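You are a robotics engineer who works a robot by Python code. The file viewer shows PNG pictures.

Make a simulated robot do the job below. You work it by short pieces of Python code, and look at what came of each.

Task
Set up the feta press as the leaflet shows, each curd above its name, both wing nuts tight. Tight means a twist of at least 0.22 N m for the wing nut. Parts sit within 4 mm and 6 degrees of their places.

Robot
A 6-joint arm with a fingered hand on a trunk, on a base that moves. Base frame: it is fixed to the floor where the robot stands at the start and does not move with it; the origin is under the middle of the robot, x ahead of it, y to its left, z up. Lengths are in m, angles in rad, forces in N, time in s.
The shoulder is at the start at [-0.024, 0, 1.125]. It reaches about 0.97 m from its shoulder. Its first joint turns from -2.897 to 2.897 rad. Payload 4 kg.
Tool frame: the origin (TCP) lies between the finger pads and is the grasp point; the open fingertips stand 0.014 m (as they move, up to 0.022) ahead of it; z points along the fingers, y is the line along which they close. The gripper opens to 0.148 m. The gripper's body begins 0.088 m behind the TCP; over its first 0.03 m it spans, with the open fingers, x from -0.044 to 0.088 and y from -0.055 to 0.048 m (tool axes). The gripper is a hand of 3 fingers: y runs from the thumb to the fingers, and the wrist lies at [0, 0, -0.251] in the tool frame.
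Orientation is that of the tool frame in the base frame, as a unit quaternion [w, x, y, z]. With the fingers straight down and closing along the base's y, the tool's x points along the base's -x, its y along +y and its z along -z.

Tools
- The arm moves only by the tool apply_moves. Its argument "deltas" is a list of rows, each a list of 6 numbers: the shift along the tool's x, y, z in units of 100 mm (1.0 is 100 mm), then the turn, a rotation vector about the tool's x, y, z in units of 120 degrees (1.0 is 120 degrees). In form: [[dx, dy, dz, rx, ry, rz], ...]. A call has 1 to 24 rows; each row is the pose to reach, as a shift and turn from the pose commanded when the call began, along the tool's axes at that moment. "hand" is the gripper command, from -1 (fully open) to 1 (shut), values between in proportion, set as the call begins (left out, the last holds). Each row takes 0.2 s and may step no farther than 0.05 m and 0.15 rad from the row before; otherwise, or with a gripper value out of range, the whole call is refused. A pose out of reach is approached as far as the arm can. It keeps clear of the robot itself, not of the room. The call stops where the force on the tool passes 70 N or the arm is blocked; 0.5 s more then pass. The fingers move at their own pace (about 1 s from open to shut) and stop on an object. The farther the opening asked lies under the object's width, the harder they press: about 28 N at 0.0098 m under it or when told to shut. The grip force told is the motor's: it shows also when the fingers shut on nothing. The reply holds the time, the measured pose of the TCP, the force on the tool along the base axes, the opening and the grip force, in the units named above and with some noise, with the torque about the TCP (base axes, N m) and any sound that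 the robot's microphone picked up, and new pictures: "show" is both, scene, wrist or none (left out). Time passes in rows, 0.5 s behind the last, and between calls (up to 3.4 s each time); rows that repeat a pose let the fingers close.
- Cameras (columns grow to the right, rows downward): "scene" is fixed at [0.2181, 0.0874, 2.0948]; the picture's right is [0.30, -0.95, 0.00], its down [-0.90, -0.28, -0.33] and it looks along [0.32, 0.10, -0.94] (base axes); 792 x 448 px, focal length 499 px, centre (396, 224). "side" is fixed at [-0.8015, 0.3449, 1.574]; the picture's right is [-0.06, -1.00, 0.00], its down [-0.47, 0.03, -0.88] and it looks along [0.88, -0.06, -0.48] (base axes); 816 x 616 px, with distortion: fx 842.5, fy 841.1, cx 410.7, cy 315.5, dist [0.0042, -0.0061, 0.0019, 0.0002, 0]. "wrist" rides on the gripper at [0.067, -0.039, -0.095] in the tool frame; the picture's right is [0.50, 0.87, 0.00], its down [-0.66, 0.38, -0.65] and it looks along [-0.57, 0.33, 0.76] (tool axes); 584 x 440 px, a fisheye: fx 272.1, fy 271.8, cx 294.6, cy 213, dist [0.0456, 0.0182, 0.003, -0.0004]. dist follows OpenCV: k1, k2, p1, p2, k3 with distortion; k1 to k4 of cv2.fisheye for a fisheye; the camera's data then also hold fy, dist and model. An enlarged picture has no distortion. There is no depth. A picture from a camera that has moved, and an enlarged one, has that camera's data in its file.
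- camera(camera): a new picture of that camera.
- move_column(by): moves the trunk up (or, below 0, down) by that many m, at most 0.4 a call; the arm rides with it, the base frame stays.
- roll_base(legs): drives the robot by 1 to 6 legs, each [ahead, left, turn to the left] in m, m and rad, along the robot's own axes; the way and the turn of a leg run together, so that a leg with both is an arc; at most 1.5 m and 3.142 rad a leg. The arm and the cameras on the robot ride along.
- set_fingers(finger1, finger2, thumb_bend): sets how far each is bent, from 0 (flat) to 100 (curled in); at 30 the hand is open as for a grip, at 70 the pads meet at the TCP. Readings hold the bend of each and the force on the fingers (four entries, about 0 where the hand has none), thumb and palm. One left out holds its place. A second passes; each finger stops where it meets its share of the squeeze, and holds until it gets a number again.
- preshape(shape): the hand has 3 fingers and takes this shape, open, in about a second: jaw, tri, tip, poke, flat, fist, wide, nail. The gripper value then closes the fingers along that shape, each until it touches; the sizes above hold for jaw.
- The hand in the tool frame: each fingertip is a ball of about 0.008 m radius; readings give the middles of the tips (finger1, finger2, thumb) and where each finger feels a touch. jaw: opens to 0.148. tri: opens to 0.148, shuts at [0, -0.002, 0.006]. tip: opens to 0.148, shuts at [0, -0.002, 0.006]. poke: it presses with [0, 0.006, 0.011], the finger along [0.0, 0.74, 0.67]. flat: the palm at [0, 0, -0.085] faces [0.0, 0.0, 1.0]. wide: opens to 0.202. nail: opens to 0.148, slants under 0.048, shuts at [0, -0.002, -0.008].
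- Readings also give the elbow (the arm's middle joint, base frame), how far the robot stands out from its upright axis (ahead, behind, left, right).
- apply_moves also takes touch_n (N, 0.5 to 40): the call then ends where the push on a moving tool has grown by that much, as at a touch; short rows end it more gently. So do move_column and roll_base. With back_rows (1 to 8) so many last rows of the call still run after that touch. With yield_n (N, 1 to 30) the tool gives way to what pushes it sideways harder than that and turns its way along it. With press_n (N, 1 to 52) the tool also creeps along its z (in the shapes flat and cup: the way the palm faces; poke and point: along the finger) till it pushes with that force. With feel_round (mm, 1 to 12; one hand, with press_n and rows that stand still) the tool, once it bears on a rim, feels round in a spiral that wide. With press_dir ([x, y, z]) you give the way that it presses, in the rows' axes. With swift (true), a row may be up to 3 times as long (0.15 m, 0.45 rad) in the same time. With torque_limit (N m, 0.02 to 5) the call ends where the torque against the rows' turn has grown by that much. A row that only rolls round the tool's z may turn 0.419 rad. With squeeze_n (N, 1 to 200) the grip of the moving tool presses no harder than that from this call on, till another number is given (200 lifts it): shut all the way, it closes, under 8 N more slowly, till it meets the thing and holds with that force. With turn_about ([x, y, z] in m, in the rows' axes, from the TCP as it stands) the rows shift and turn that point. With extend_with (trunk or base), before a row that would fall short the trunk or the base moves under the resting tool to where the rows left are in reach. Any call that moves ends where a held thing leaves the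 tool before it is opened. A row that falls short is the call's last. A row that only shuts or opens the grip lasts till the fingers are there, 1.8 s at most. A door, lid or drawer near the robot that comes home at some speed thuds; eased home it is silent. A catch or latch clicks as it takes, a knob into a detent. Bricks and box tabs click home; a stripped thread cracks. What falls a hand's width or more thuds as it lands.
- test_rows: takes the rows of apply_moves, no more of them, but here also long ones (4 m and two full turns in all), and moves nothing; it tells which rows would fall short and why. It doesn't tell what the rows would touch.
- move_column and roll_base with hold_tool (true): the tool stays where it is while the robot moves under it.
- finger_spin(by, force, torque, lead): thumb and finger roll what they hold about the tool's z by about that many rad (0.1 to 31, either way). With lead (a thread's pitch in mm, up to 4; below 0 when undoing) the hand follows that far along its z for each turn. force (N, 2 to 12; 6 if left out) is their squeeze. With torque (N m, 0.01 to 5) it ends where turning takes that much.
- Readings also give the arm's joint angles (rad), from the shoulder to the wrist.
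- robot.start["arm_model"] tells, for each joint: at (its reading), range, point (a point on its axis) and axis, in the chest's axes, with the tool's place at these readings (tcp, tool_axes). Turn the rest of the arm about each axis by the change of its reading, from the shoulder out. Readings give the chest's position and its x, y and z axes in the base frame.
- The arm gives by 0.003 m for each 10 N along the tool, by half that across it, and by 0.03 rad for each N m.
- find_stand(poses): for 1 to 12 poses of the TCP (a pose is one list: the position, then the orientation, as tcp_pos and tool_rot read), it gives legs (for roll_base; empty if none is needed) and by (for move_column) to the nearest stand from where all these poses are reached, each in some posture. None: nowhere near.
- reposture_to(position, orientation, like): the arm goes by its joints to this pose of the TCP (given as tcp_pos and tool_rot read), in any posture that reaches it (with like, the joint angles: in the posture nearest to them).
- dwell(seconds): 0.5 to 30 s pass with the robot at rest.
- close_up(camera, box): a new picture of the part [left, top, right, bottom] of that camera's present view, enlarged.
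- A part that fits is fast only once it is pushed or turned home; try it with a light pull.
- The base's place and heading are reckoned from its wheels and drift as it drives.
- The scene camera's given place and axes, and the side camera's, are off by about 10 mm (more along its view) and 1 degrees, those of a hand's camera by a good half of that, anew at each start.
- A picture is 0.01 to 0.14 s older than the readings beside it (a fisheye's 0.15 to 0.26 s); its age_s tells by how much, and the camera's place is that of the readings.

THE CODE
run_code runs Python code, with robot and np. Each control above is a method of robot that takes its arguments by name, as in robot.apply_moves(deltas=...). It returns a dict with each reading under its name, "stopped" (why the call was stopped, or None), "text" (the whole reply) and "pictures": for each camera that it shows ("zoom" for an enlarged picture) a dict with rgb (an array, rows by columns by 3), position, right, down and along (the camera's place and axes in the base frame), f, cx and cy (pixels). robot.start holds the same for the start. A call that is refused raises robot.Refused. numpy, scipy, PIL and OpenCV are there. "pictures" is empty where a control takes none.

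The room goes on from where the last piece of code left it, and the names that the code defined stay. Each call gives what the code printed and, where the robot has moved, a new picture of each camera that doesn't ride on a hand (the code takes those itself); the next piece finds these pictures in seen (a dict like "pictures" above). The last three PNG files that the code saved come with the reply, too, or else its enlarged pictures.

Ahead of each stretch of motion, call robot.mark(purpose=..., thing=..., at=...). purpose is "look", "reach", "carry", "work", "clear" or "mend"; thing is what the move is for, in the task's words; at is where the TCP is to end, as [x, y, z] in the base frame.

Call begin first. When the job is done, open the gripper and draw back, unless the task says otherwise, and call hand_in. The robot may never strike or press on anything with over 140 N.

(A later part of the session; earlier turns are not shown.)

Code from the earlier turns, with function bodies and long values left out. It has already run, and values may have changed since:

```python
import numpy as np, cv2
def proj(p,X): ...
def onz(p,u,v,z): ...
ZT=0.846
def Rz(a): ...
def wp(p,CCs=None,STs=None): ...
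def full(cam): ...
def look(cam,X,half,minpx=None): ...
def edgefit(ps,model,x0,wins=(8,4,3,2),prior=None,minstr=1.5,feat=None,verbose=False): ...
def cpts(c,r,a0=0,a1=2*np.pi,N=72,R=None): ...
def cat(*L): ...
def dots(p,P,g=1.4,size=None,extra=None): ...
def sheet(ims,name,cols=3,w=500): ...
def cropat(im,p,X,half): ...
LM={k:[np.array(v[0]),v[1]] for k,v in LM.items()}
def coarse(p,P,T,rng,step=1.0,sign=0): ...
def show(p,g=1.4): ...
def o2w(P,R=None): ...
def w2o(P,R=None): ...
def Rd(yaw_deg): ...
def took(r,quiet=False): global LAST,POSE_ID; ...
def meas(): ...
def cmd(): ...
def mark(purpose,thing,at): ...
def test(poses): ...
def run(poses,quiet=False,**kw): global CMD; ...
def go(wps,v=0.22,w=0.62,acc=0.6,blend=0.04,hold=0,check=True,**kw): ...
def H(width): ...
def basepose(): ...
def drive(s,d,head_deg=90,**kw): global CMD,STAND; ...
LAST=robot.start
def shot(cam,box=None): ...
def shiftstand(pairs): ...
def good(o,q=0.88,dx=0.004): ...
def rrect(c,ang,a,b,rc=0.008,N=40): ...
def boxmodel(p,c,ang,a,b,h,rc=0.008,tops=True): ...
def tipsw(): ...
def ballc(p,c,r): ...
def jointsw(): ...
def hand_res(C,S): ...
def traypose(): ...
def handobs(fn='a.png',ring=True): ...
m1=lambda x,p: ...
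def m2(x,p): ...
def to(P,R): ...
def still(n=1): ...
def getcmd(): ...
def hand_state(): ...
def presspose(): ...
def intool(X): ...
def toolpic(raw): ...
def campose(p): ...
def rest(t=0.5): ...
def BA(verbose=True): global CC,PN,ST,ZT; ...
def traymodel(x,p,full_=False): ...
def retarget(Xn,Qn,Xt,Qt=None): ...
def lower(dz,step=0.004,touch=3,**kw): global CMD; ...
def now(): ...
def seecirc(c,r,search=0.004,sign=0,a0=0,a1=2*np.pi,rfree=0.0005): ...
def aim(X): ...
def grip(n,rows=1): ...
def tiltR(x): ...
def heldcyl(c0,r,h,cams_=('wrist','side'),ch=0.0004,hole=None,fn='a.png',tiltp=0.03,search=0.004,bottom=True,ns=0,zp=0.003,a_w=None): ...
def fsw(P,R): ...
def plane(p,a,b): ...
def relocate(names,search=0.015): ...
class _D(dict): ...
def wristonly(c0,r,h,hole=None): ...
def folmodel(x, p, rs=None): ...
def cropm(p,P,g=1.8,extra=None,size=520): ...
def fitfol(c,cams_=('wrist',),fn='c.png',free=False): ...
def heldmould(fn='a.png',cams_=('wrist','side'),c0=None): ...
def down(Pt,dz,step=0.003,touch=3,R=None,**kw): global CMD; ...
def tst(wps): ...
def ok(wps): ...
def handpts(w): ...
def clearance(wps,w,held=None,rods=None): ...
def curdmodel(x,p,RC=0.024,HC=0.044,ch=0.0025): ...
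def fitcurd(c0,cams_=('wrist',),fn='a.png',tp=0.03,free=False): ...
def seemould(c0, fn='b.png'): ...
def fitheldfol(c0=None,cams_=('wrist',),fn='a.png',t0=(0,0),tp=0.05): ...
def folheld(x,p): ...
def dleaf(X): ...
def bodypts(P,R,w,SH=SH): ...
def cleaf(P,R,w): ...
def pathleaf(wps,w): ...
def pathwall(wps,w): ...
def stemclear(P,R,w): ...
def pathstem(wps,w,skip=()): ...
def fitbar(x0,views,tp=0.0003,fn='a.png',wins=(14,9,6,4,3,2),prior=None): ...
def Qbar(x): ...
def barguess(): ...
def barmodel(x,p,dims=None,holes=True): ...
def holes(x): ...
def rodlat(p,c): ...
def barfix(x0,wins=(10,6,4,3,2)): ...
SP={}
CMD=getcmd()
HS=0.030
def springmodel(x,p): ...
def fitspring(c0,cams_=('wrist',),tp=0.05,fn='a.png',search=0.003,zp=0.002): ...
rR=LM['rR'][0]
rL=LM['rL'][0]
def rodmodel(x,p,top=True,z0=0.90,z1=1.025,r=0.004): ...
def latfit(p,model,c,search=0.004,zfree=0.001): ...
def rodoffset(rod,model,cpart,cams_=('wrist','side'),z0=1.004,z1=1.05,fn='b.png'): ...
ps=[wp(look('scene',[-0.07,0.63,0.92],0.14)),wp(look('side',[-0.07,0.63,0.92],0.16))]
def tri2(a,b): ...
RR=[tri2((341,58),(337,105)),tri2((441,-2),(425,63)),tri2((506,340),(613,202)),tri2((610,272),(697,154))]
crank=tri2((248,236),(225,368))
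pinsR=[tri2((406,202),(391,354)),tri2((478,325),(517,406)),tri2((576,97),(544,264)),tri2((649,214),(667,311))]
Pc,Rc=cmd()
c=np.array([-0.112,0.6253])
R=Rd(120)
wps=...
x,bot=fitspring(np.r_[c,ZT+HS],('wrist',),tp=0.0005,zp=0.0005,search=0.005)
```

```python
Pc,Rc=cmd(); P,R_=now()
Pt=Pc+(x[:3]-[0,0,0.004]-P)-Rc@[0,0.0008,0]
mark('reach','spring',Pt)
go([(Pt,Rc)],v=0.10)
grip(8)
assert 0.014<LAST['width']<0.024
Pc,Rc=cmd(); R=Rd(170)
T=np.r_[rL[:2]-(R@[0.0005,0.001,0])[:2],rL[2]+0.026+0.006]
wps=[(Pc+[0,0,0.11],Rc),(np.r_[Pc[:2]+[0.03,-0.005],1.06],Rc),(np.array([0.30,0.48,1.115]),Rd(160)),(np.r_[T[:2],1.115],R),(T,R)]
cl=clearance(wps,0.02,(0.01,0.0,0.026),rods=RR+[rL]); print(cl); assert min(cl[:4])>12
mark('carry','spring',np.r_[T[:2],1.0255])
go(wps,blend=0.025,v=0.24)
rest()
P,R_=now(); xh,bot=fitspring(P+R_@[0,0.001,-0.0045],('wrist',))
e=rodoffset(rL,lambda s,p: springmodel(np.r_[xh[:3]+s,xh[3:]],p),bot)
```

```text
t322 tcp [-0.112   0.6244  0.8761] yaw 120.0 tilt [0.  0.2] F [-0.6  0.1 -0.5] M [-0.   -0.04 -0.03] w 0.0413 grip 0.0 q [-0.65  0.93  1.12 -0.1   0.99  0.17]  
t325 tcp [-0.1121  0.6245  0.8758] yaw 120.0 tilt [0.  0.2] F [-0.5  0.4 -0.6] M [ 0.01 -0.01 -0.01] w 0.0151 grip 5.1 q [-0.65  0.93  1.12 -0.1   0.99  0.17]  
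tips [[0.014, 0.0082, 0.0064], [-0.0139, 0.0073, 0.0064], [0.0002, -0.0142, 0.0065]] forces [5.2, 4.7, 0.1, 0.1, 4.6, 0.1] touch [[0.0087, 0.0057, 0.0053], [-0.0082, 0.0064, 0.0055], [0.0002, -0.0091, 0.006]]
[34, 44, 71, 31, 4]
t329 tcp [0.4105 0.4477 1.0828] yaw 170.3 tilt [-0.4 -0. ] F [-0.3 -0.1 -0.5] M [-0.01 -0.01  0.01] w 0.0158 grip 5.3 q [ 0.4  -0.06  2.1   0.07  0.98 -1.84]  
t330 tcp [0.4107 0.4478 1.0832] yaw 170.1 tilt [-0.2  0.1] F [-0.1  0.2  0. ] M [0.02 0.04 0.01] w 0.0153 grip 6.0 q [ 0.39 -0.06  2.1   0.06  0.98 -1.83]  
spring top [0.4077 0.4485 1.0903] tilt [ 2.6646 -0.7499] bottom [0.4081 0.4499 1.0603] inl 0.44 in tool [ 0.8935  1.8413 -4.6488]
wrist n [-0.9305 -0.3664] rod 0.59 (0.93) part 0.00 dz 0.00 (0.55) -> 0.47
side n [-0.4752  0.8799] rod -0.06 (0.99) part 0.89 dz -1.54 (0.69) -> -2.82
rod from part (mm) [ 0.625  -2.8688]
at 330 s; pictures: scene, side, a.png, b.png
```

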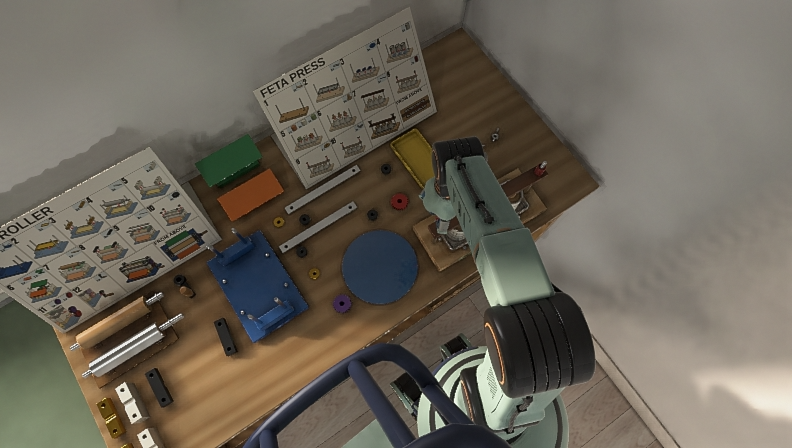

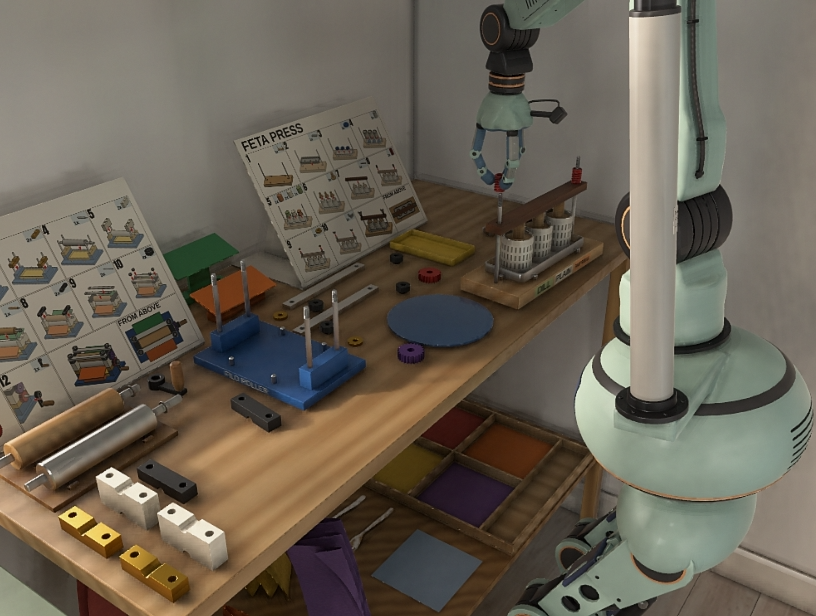

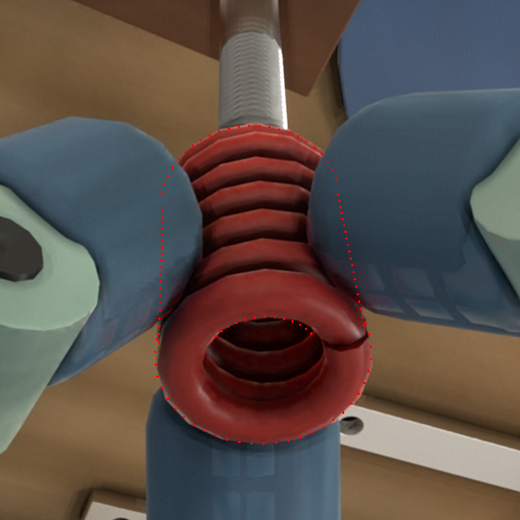

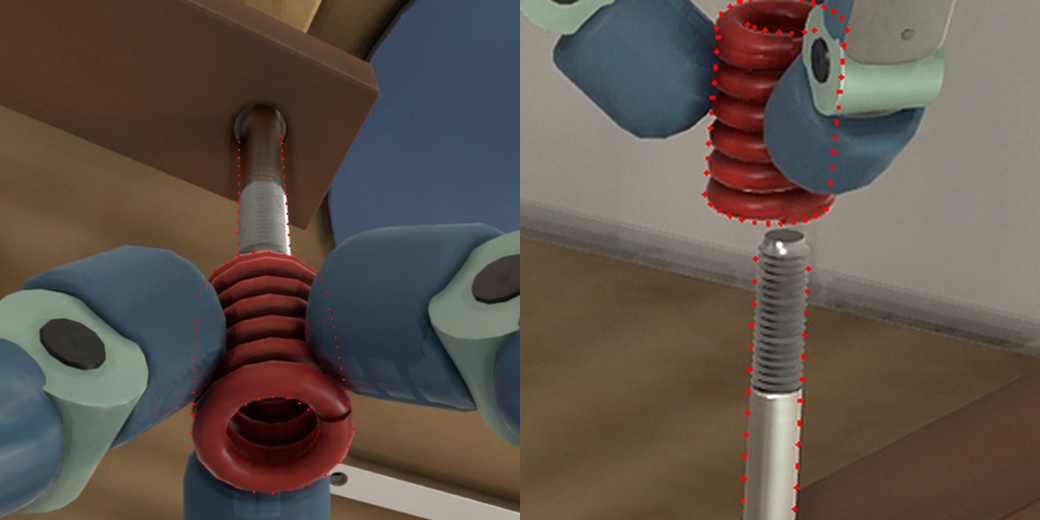

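```python
Pc,Rc=cmd()
run([(Pc+np.r_[e*0.85,-0.0015],Rc)]); rest()
P,R_=now(); xh,bot=fitspring(P+R_@[0.0009,0.0018,-0.0047],('wrist',),tp=0.01)
e=rodoffset(rL,lambda s,p: springmodel(np.r_[xh[:3]+s,xh[3:]],p),bot)
assert np.linalg.norm(e)<0.002
Pc,Rc=cmd()
r=down(Pc+np.r_[e*0.8,0],bot[2]-0.9993+0.001,step=0.004,touch=2.5)
print(meas()[0]); show(look('side',rL+[0,0,-0.02],0.03),1.6).save('c.png')
```

```text
t330 tcp [0.4108 0.4458 1.0857] yaw 170.1 tilt [-0.2  0.1] F [ 0.2 -0.4 -0.3] M [-0.02 -0.01  0.01] w 0.0153 grip 5.2 q [ 0.4  -0.06  2.1   0.07  0.98 -1.84]  
t331 tcp [0.4107 0.4457 1.0856] yaw 170.1 tilt [-0.2  0.1] F [-0.3 -0.5 -0.1] M [ 0.    0.   -0.01] w 0.0153 grip 6.4 q [ 0.4  -0.06  2.1   0.07  0.98 -1.84]  
spring top [0.409  0.4451 1.089 ] tilt [ 2.648  -0.0992] bottom [0.4091 0.4465 1.0591] inl 0.50 in tool [ 0.9493  1.6527 -4.7264]
wrist n [-0.932  -0.3624] rod 0.57 (0.89) part -0.00 dz 0.00 (0.62) -> 0.11
side n [-0.4752  0.8799] rod -0.06 (0.97) part 2.40 dz -1.19 (0.69) -> -0.88
rod from part (mm) [ 0.2217 -0.8792]
t335 tcp [0.4103 0.446  1.0254] yaw 170.1 tilt [-0.2 -0. ] F [-0.1 -0.8  1.1] M [0.   0.01 0.02] w 0.0149 grip 6.5 q [ 0.39  0.03  2.19  0.08  0.8  -1.84] STOP: stopped in row 16: the force on the tool changed by as much as was asked; the commanded pose now lies on the row's line, as far along as the tool got 
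[0.4103 0.446  1.0254]
at 335 s; pictures: scene, side, a.png, b.png, c.png
```

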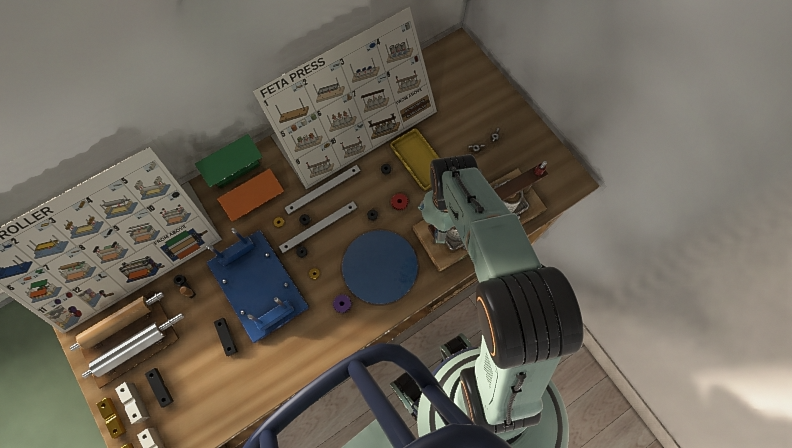

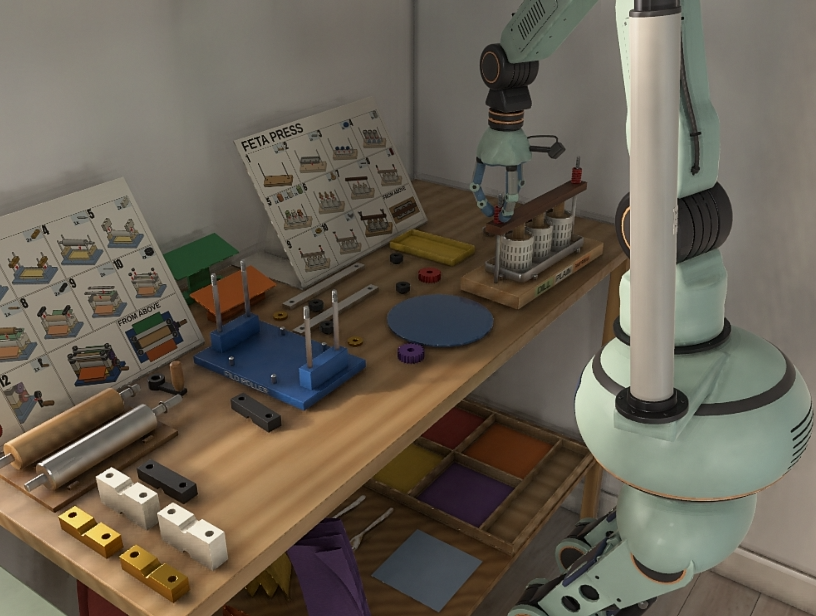

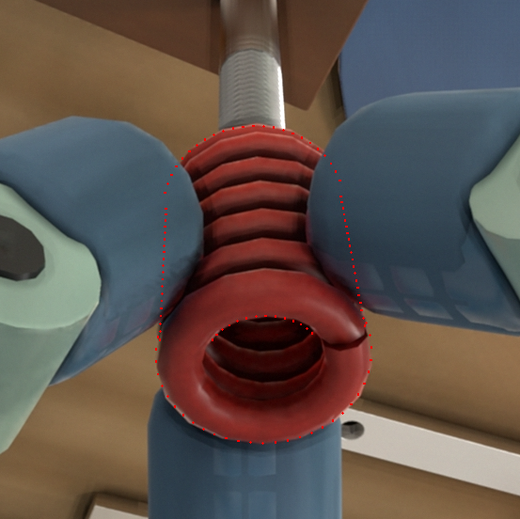

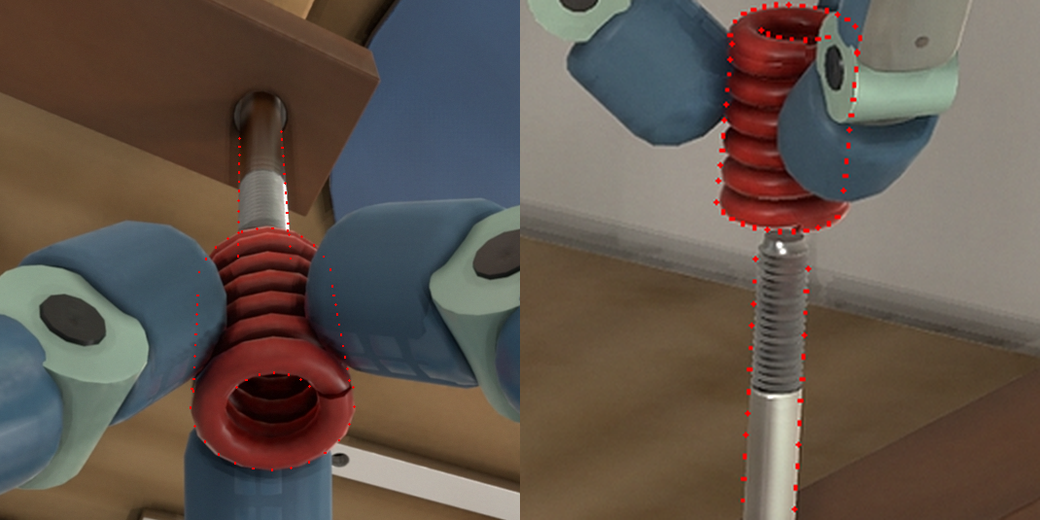

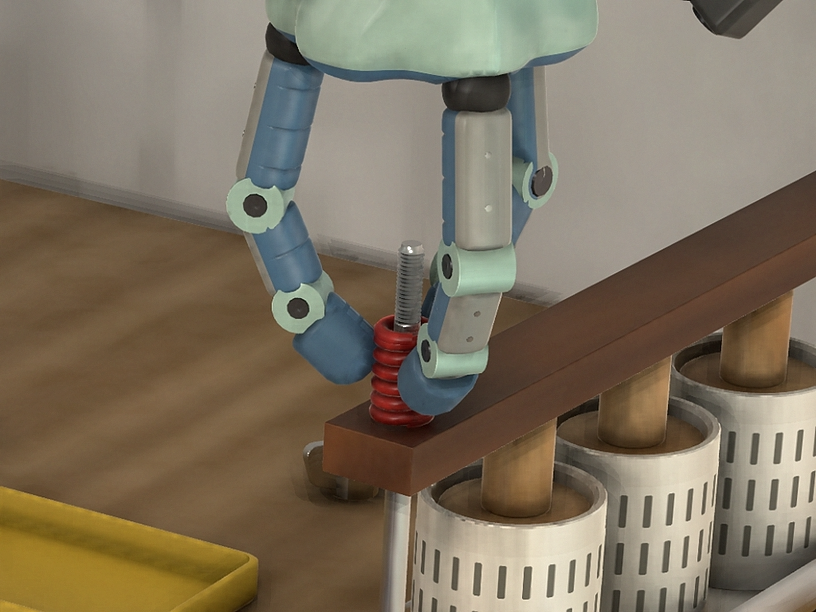

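```python
Pc,Rc=cmd()
mark('clear','spring',Pc+[0,0,0.065])
took(robot.preshape(shape='nail')); hand_state()
c=SP['w2'][:2]; R=Rd(192)
print(LM['gP'],LM['bk1'],LM['bk2'],LM['al1'],LM['al2'],LM['al3'],LM['al4'])
mark('reach','washer',np.r_[c,ZT+0.004])
go([(Pc+[0,0,0.07],Rc)],v=0.2) if False else None
wps=[(Pc+[0,0,0.075],Rc),(np.array([0.33,0.48,1.10]),Rd(176)),(np.r_[c+[0.02,0],1.0],R),(np.r_[c,0.94],R),(np.r_[c,0.885],R)]
print(clearance(wps,0.036,rods=RR+[rL]),clearance(wps,0.148,rods=RR+[rL]))
go(wps,blend=0.025,v=0.22,hand=H(0.037))
rest(); hand_state()
x=heldcyl(np.r_[c,ZT+0.0058],0.013,0.0058,cams_=('wrist',),ch=0.0003,hole=0.0055,tiltp=0.0005,zp=0.0004)
show(full('wrist'),1.4).save('b.png'); show(look('side',np.r_[c,0.885],0.03),1.5).save('c.png')
```

```text
t336 tcp [0.4104 0.4461 1.0249] yaw 170.1 tilt [-0.2  0.1] F [-0.3 -0.4 -0.3] M [-0.02 -0.03 -0.02] w 0.1426 grip 0.0 q [ 0.39  0.03  2.19  0.08  0.8  -1.84]  
tips [[0.0668, 0.0396, 0.0084], [-0.0668, 0.0392, 0.008], [0.0003, -0.0796, 0.0086]] forces [0.1, 0.1, 0.0, 0.0, 0.0, 0.0] touch None
[array([0.1404, 0.4532, 0.8634]), 0.0063] [array([-0.1244,  0.5733,  0.8675]), 0.0049] [array([-0.1335,  0.5101,  0.8674]), 0.0049] [array([0.1016, 0.6541, 0.8572]), 0.0049] [array([0.2915, 0.6526, 0.8573]), 0.0049] [array([0.1657, 0.7361, 0.8573]), 0.0049] [array([0.3556, 0.7347, 0.8572]), 0.0049]
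[9, 26, 57, 59, 51] [52, 33, 33, 59, 51]
t339 tcp [0.1235 0.5554 0.8864] yaw -167.7 tilt [0.1 0.1] F [-0.1  0.1  0.1] M [0.04 0.01 0.02] w 0.038 grip 0.0 q [-0.34  0.52  1.91 -0.08  0.6  -1.39]  
t339 tcp [0.1236 0.5559 0.8866] yaw -167.7 tilt [0.1 0.1] F [-0.5 -0.4  0.4] M [0.   0.   0.01] w 0.038 grip 0.1 q [-0.34  0.52  1.91 -0.08  0.6  -1.39]  
tips [[0.0225, 0.013, -0.008], [-0.0227, 0.0142, -0.0076], [-0.0001, -0.0266, -0.0082]] forces [0.0, 0.0, 0.1, 0.0, 0.0, 0.1] touch None
held: top [0.1235 0.5561 0.8539] tilt deg [0.0006 0.0015] inl 0.60 in tool [ 0.4158  0.7198 32.2549]
at 339 s; pictures: scene, side, a.png, b.png, c.png
```

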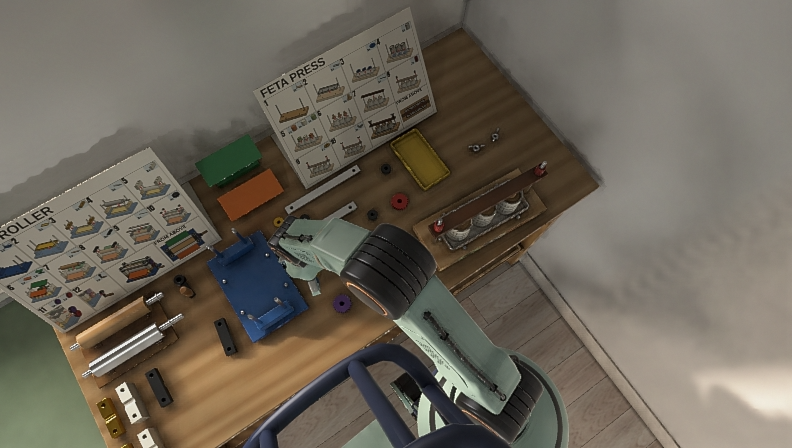

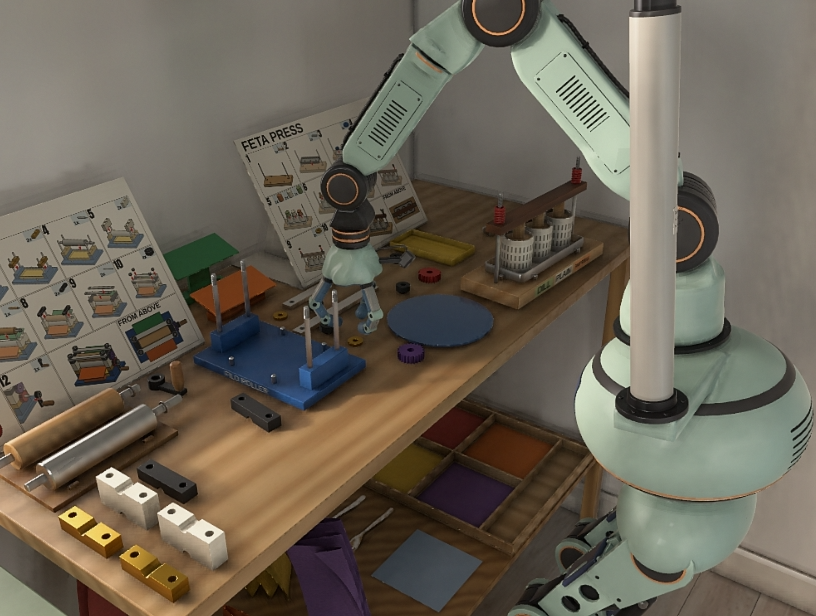

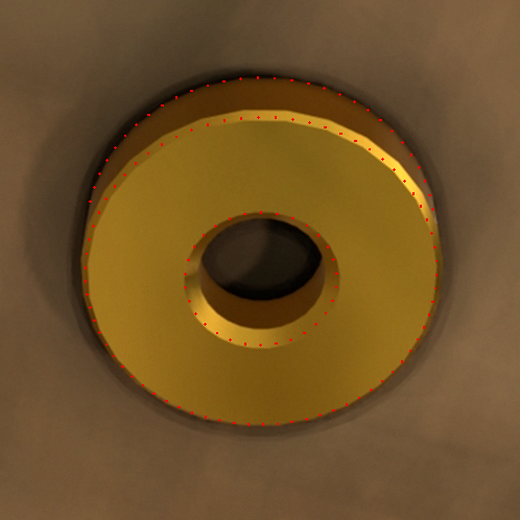

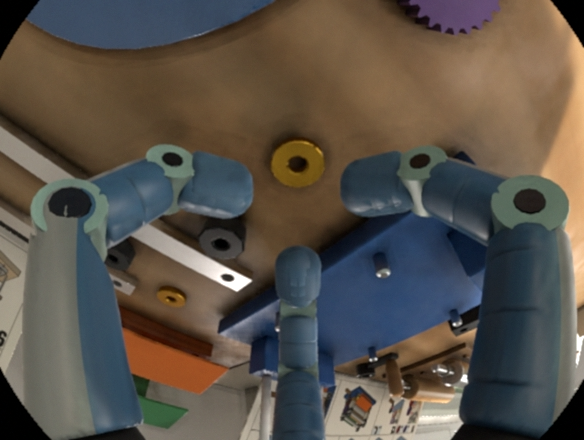

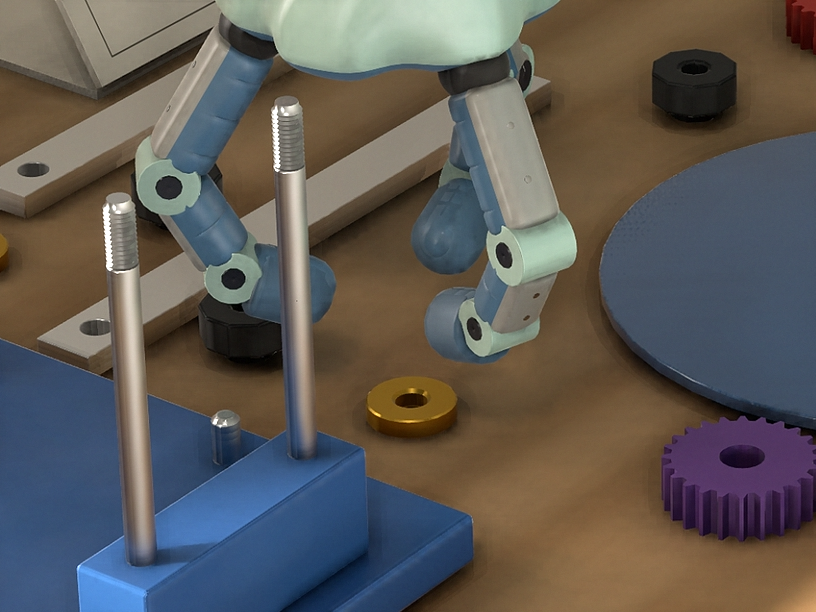

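```python
def syncz():
    global CMD
    Pc,Rc=cmd(); g=o2w(*getcmd()); CMD=w2o(np.r_[Pc[:2],g[0][2]],Rc); return g
Pc,Rc=cmd(); P,R_=now()
Pt=Pc+(np.r_[x[:2],ZT+0.007]-P)
mark('reach','washer',Pt-[0,0,0.004])
go([(Pt,Rc)],v=0.08)
Pq=cmd()
r=run(still(6),press_n=3); print(r['text'][-500:]); hand_state(); print(syncz(),Pq[0])
show(look('side',np.r_[c,0.865],0.02),1.5).save('c.png')
```

```text
t340 tcp [0.1249 0.5575 0.8549] yaw -167.7 tilt [0.1 0.1] F [ 0.5 -0.1  1.3] M [-0.01  0.03 -0.02] w 0.038 grip 0.2 q [-0.33  0.58  1.9  -0.09  0.54 -1.39]  
t342 tcp [0.1242 0.5581 0.8505] yaw -167.7 tilt [0.1 0.1] F [ 0.3 -0.2  0.8] M [-0.03  0.    0.  ] w 0.038 grip 0.1 q [-0.33  0.6   1.9  -0.09  0.52 -1.39]  
142, -0.0076], [-0.0001, -0.0266, -0.0082]]
touch: [[0.0172, 0.0122, -0.0009], -, -]
joint angles: [-0.332, 0.597, 0.0, 1.897, -0.087, 0.525, -1.386]
elbow: [0.392, 0.1633, 1.3794]
joints allow a turn about the tool's z of: [4.363, -1.571]
trunk travel left (down, up): [-0.275, 0.042]
robot x, y, heading: [0.298, -0.0732, 0.872]
stands out: [0.494, 0.278, 0.333, 0.26]
chest position: [0.262, -0.1157, 1.1291]
chest axes: [[0.638, 0.7586, -0.1322], [-0.7653, 0.6437, 0.0], [0.0851, 0.1012, 0.9912]]
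tips [[0.0225, 0.013, -0.008], [-0.0227, 0.0142, -0.0076], [-0.0001, -0.0266, -0.0082]] forces [0.3, 0.0, 0.0, 0.0, 0.1, 0.0] touch [[0.0172, 0.0122, -0.0009], None, None]
(array([0.1239, 0.5572, 0.85  ]), array([[ 0.208 , -0.9781,  0.0001],
       [-0.9781, -0.208 ,  0.0004],
       [-0.0003, -0.0002, -1.    ]])) [0.1236 0.5554 0.8553]
at 342 s; pictures: scene, side, c.png
```

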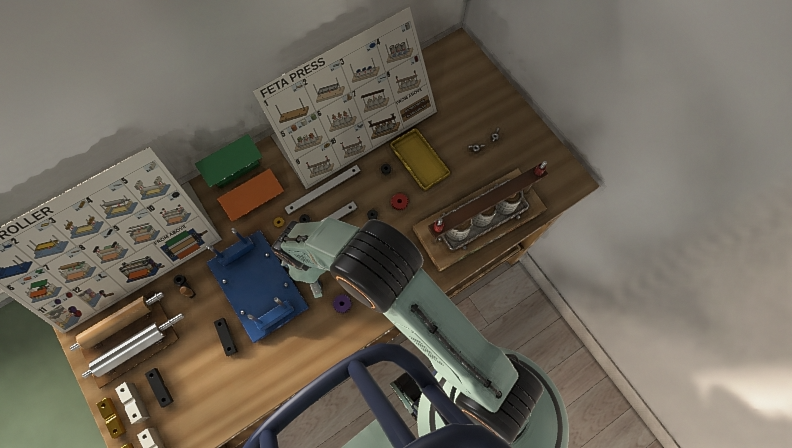

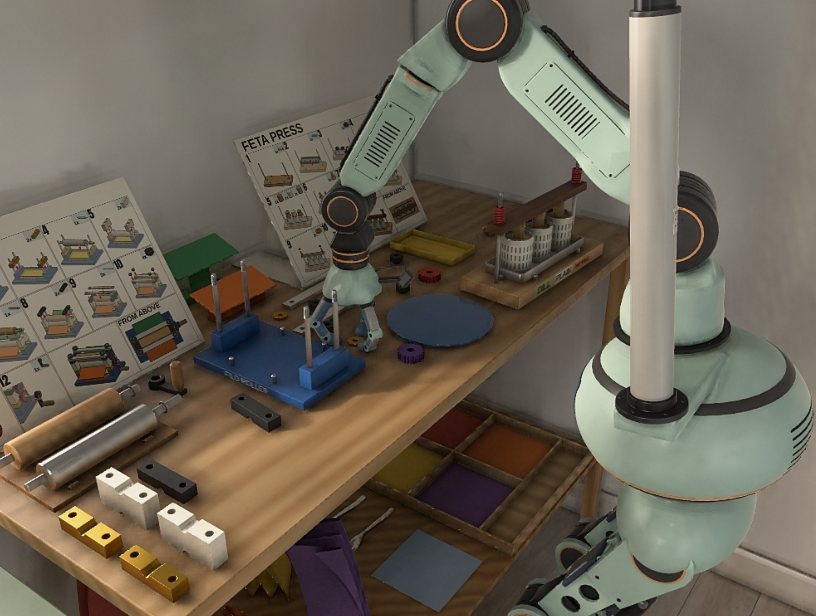

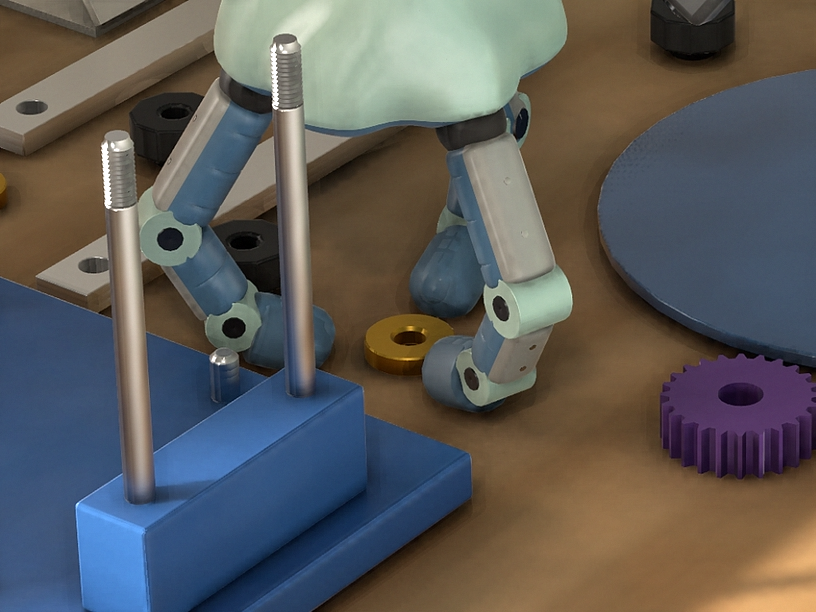

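```python
r=run(still(3),press_n=3); hand_state(); syncz()
r=run(still(5),press_n=3,hand=1,squeeze_n=5); hand_state(); syncz()
rest(); hand_state()
show(look('wrist',np.r_[c,0.855],0.03),1.5).save('b.png')
show(look('side',np.r_[c,0.865],0.02),1.5).save('c.png')
```

```text
t343 tcp [0.1234 0.5576 0.849 ] yaw -167.7 tilt [0. 0.] F [-0.3  0.9  2.9] M [-0.01  0.03  0.  ] w 0.0377 grip 0.0 q [-0.33  0.6   1.9  -0.09  0.52 -1.39]  
tips [[0.0232, 0.0124, -0.0096], [-0.0226, 0.0131, -0.0095], [0.0001, -0.0258, -0.0075]] forces [1.0, 1.3, 0.0, 0.0, 0.4, 0.0] touch [[0.0182, 0.0117, -0.0005], [-0.0189, 0.0107, -0.0008], [-0.0007, -0.0258, -0.0014]]
t344 tcp [0.1235 0.5574 0.8487] yaw -167.7 tilt [0.1 0.1] F [-0.2 -0.2  2.1] M [-0.03  0.    0.01] w 0.0226 grip 4.8 q [-0.33  0.6   1.9  -0.09  0.52 -1.38]  
tips [[0.0155, 0.0086, -0.0089], [-0.0155, 0.0079, -0.0092], [-0.0003, -0.019, -0.0093]] forces [4.2, 3.0, 0.0, 0.0, 3.2, 0.1] touch [[0.0127, 0.0066, -0.0051], [-0.0097, 0.0052, -0.0071], [0.0019, -0.0143, -0.0073]]
t345 tcp [0.1235 0.5574 0.849 ] yaw -167.7 tilt [0.1 0.1] F [-0.1  0.3  0.7] M [ 0.04 -0.    0.01] w 0.0221 grip 4.8 q [-0.33  0.6   1.9  -0.09  0.52 -1.38]  
tips [[0.0155, 0.0086, -0.0089], [-0.0155, 0.0079, -0.0092], [-0.0003, -0.019, -0.0093]] forces [3.8, 2.9, 0.0, 0.0, 3.1, 0.1] touch [[0.0115, 0.0047, -0.0065], [-0.0099, 0.0052, -0.0069], [0.002, -0.0136, -0.0069]]
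at 345 s; pictures: scene, side, b.png, c.png
```

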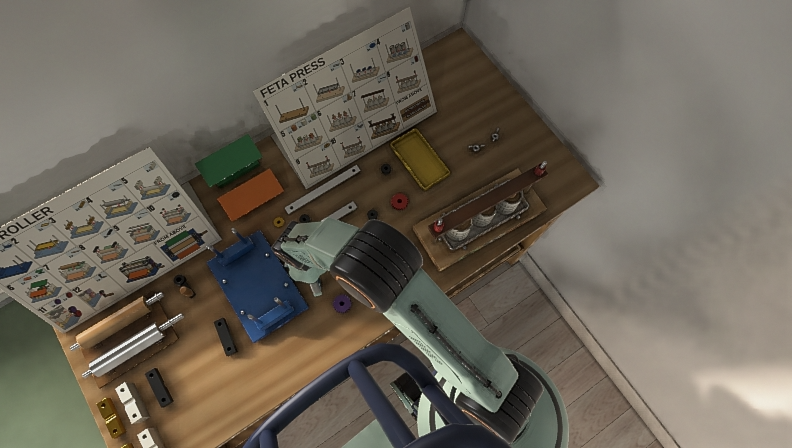

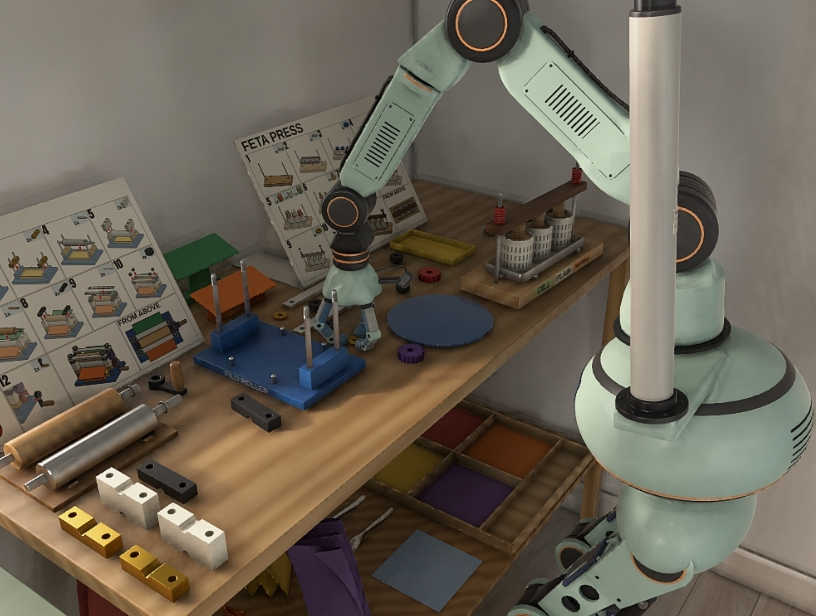

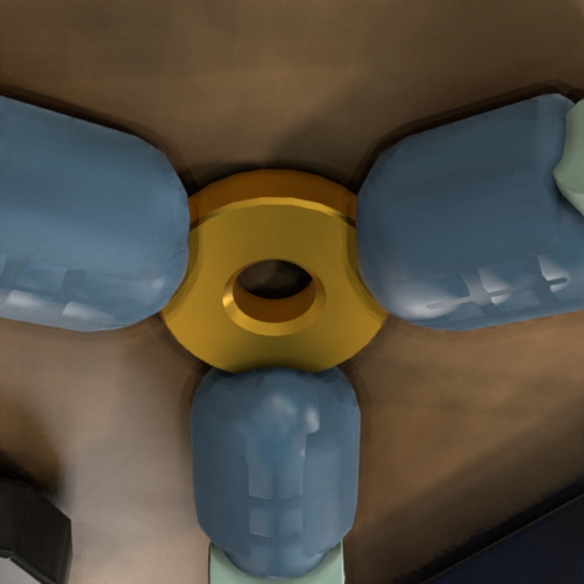

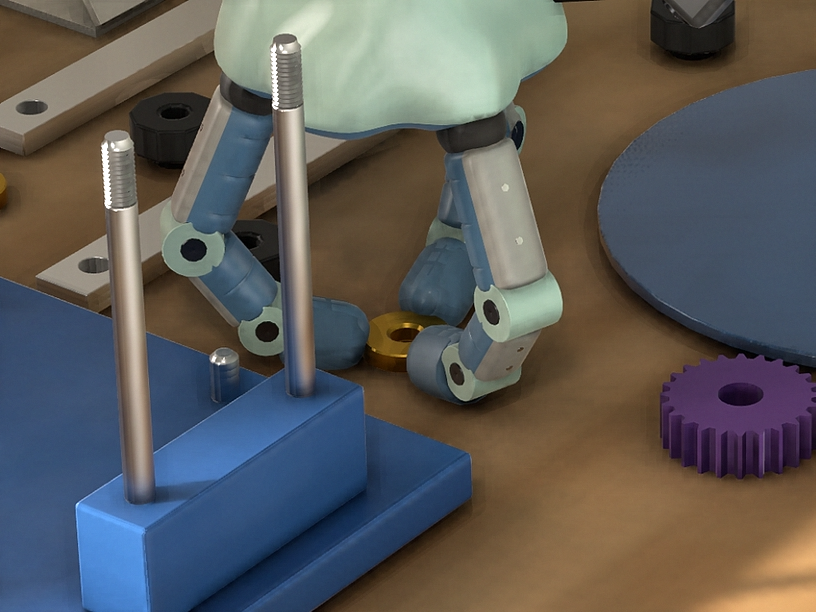

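```python
Pc,Rc=cmd()
mark('carry','washer',np.r_[rR[:2],1.03])
r=run([(Pc+[0,0,dz],Rc) for dz in (0.004,0.010,0.018,0.026)]); hand_state()
def fitwasher(cams_=('wrist',),fn='a.png',c0=None,tp=0.08):
    P,R=now(); c0=P+R@[0,0,-0.0062] if c0 is None else c0
    ps=[wp(look(cm,np.array(c0)-[0,0,0.003],0.02,minpx=30 if cm=='wrist' else None)) for cm in cams_]
    x0=np.r_[c0,0,0]; p=ps[0]; ppm=p['f']/np.linalg.norm(np.array(c0)-p['position']); sh,_=coarse(p,*washmodel(x0,p),0.003*ppm,max(1,0.003*ppm/15))
    x0[:3]=onz(p,*(proj(p,c0)+sh),c0[2])
    x,inf=edgefit(ps,washmodel,x0,wins=(9,6,4,3,2),prior=[.004,.004,.002,tp,tp],minstr=0.8)
    sheet([cropat(dots(p,washmodel(x,p)[0],1.5),p,x[:3]-[0,0,0.003],0.02) for p in ps],fn,3,520)
    bot=x[:3]-0.006*tiltR(x[3:5])[:,2]
    print('washer top',x[:3],'tilt',np.degrees(x[3:]),'bottom',bot,'inl %.2f'%inf['inl'],'in tool',R.T@(x[:3]-P)*1e3); return x,bot
def washmodel(x,p):
    Q=tiltR(x[3:5]); z=Q[:,2]; c=x[:3]; v=Q.T@(p['position']-c); a=np.arctan2(v[1],v[0]); b=np.arccos(min(.95,0.013/np.hypot(v[0],v[1])))
    return cat(cpts(c-z*0.0003,0.0128,N=72,R=Q),cpts(c,0.0056,N=40,R=Q),cpts(c-z*0.0056,0.013,a-b,a+b,36,Q))
rest(); xh,bot=fitwasher(); hand_state()
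rest(1.0); xh,bot=fitwasher(fn='b.png'); hand_state()
P,_=now(); show(look('side',P,0.02),1.5).save('c.png')
```

```text
t346 tcp [0.1234 0.5564 0.8743] yaw -167.7 tilt [0.1 0.1] F [-0.1 -0.8  0.1] M [-0.01  0.    0.  ] w 0.0213 grip 5.4 q [-0.34  0.54  1.9  -0.08  0.57 -1.39]  
tips [[0.0165, 0.0077, -0.0085], [-0.014, 0.0088, -0.0092], [0.0004, -0.0188, -0.0077]] forces [3.2, 1.9, 0.1, 0.0, 3.4, 0.1] touch [[0.012, 0.0043, -0.002], [-0.0099, 0.0044, -0.002], [0.0025, -0.0134, -0.002]]
t346 tcp [0.1234 0.5564 0.8742] yaw -167.7 tilt [0.1 0.1] F [0.1 0.5 0.1] M [-0.01 -0.03  0.04] w 0.0212 grip 3.7 q [-0.34  0.54  1.9  -0.08  0.57 -1.39]  
washer top [0.1273 0.555  0.8805] tilt [-1.1403 -3.2389] bottom [0.1277 0.5549 0.8745] inl 0.40 in tool [ 2.6475 -2.2556 -5.3923]
tips [[0.0164, 0.0078, -0.0088], [-0.0153, 0.0081, -0.0096], [0.0003, -0.0185, -0.0088]] forces [2.0, 1.3, 0.0, 0.0, 2.3, 0.0] touch [[0.0119, 0.0035, -0.0011], [-0.0101, 0.0063, -0.0018], [0.0022, -0.0139, -0.0015]]
t348 tcp [0.1234 0.5564 0.8742] yaw -167.7 tilt [0.1 0.1] F [-0.2 -1.1 -1.1] M [ 0.02  0.01 -0.02] w 0.021 grip 3.1 q [-0.34  0.54  1.9  -0.08  0.57 -1.39]  
washer top [0.1249 0.5575 0.8765] tilt [ 1.7523 -2.1666] bottom [0.1252 0.5577 0.8706] inl 0.67 in tool [-0.33   -0.4593 -1.4635]
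tips [[0.0164, 0.0078, -0.0088], [-0.0153, 0.0081, -0.0096], [0.0003, -0.0185, -0.0088]] forces [2.0, 1.3, 0.0, 0.0, 2.4, 0.1] touch [[0.0119, 0.0038, -0.0013], [-0.0101, 0.0061, -0.0015], [0.002, -0.0146, -0.0021]]
at 348 s; pictures: scene, side, a.png, b.png, c.png
```

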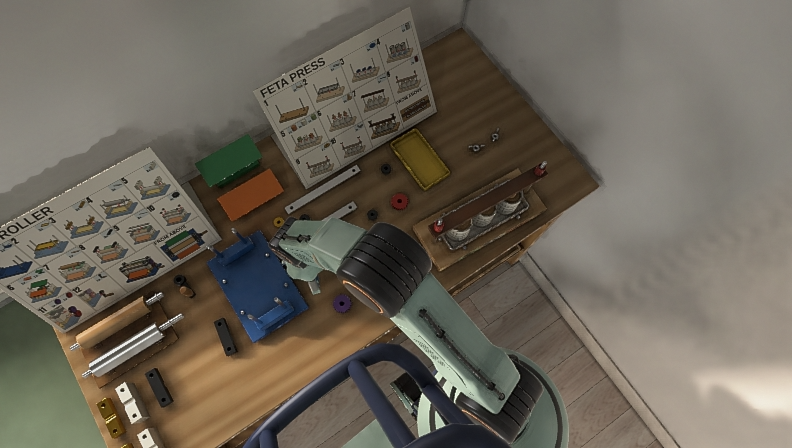

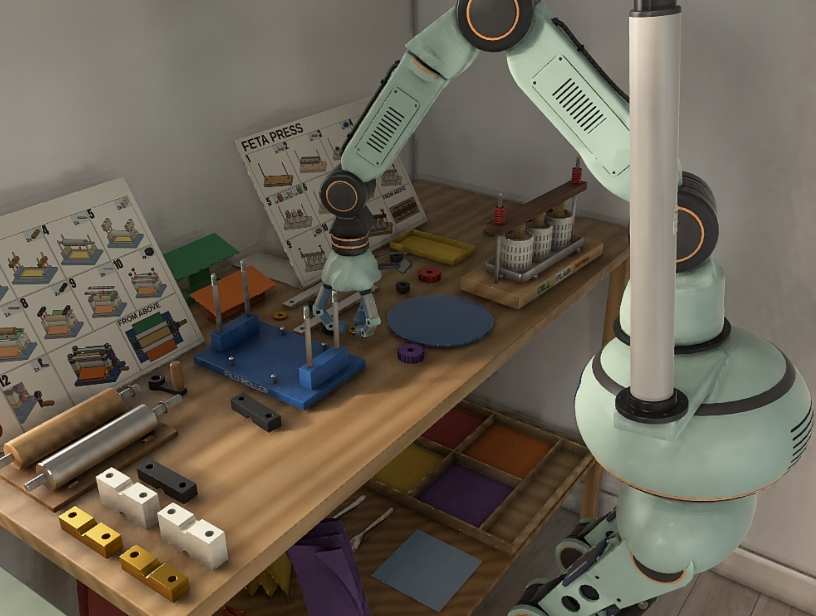

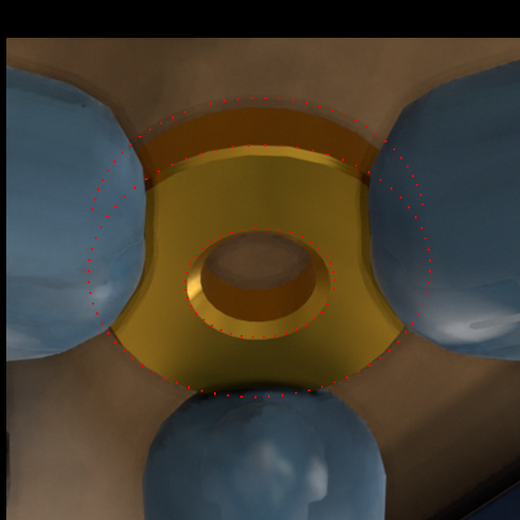

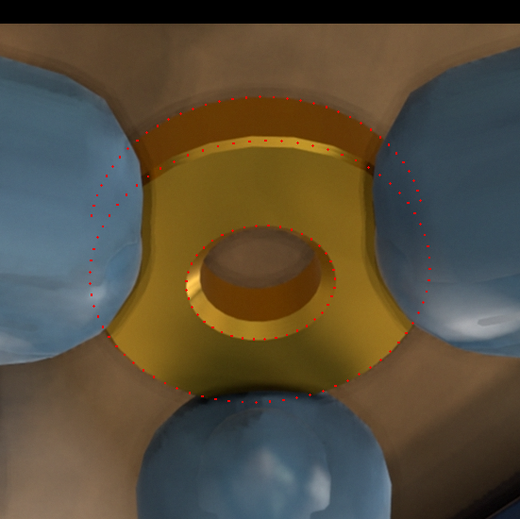

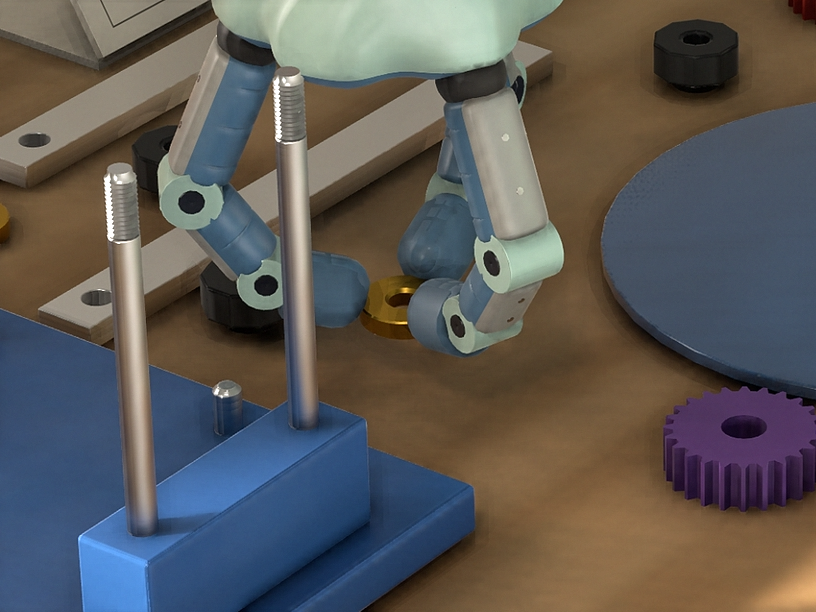

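```python
P,R_=now()
xh,bot=fitwasher(('wrist','side'),c0=P+R_@[0,0,-0.002])
box=[255,150,335,230]
a=shot('wrist',box); rest(1.5); b=shot('wrist',box); hand_state()
A=cv2.cvtColor(np.asarray(a['rgb']),cv2.COLOR_RGB2GRAY).astype(np.float32); B=cv2.cvtColor(np.asarray(b['rgb']),cv2.COLOR_RGB2GRAY).astype(np.float32)
print(A.shape,cv2.phaseCorrelate(A,B), a['f'])
sheet([show(a,1.6),show(b,1.6)],'b.png',2,584)
```

```text
washer top [0.1251 0.5573 0.8768] tilt [ 1.3182 -2.4634] bottom [0.1254 0.5575 0.8708] inl 0.53 in tool [-0.1443 -0.5775 -1.7554]
t349 tcp [0.1234 0.5564 0.8742] yaw -167.7 tilt [0.1 0.1] F [ 0.1 -0.1  0. ] M [-0.01 -0.01 -0.02] w 0.0213 grip 3.6 q [-0.34  0.54  1.9  -0.08  0.57 -1.39]  
tips [[0.0163, 0.0077, -0.0092], [-0.0146, 0.0074, -0.0093], [0.0003, -0.0185, -0.0088]] forces [2.1, 2.0, 0.0, 0.1, 2.4, 0.0] touch [[0.0119, 0.0038, -0.0017], [-0.0089, 0.008, -0.0017], [0.0015, -0.0136, -0.0019]]
(584, 584) ((0.007507466311494682, -0.0022073914099678404), 1.073090732744005) 1942.3
at 349 s; pictures: scene, side, a.png, b.png
```

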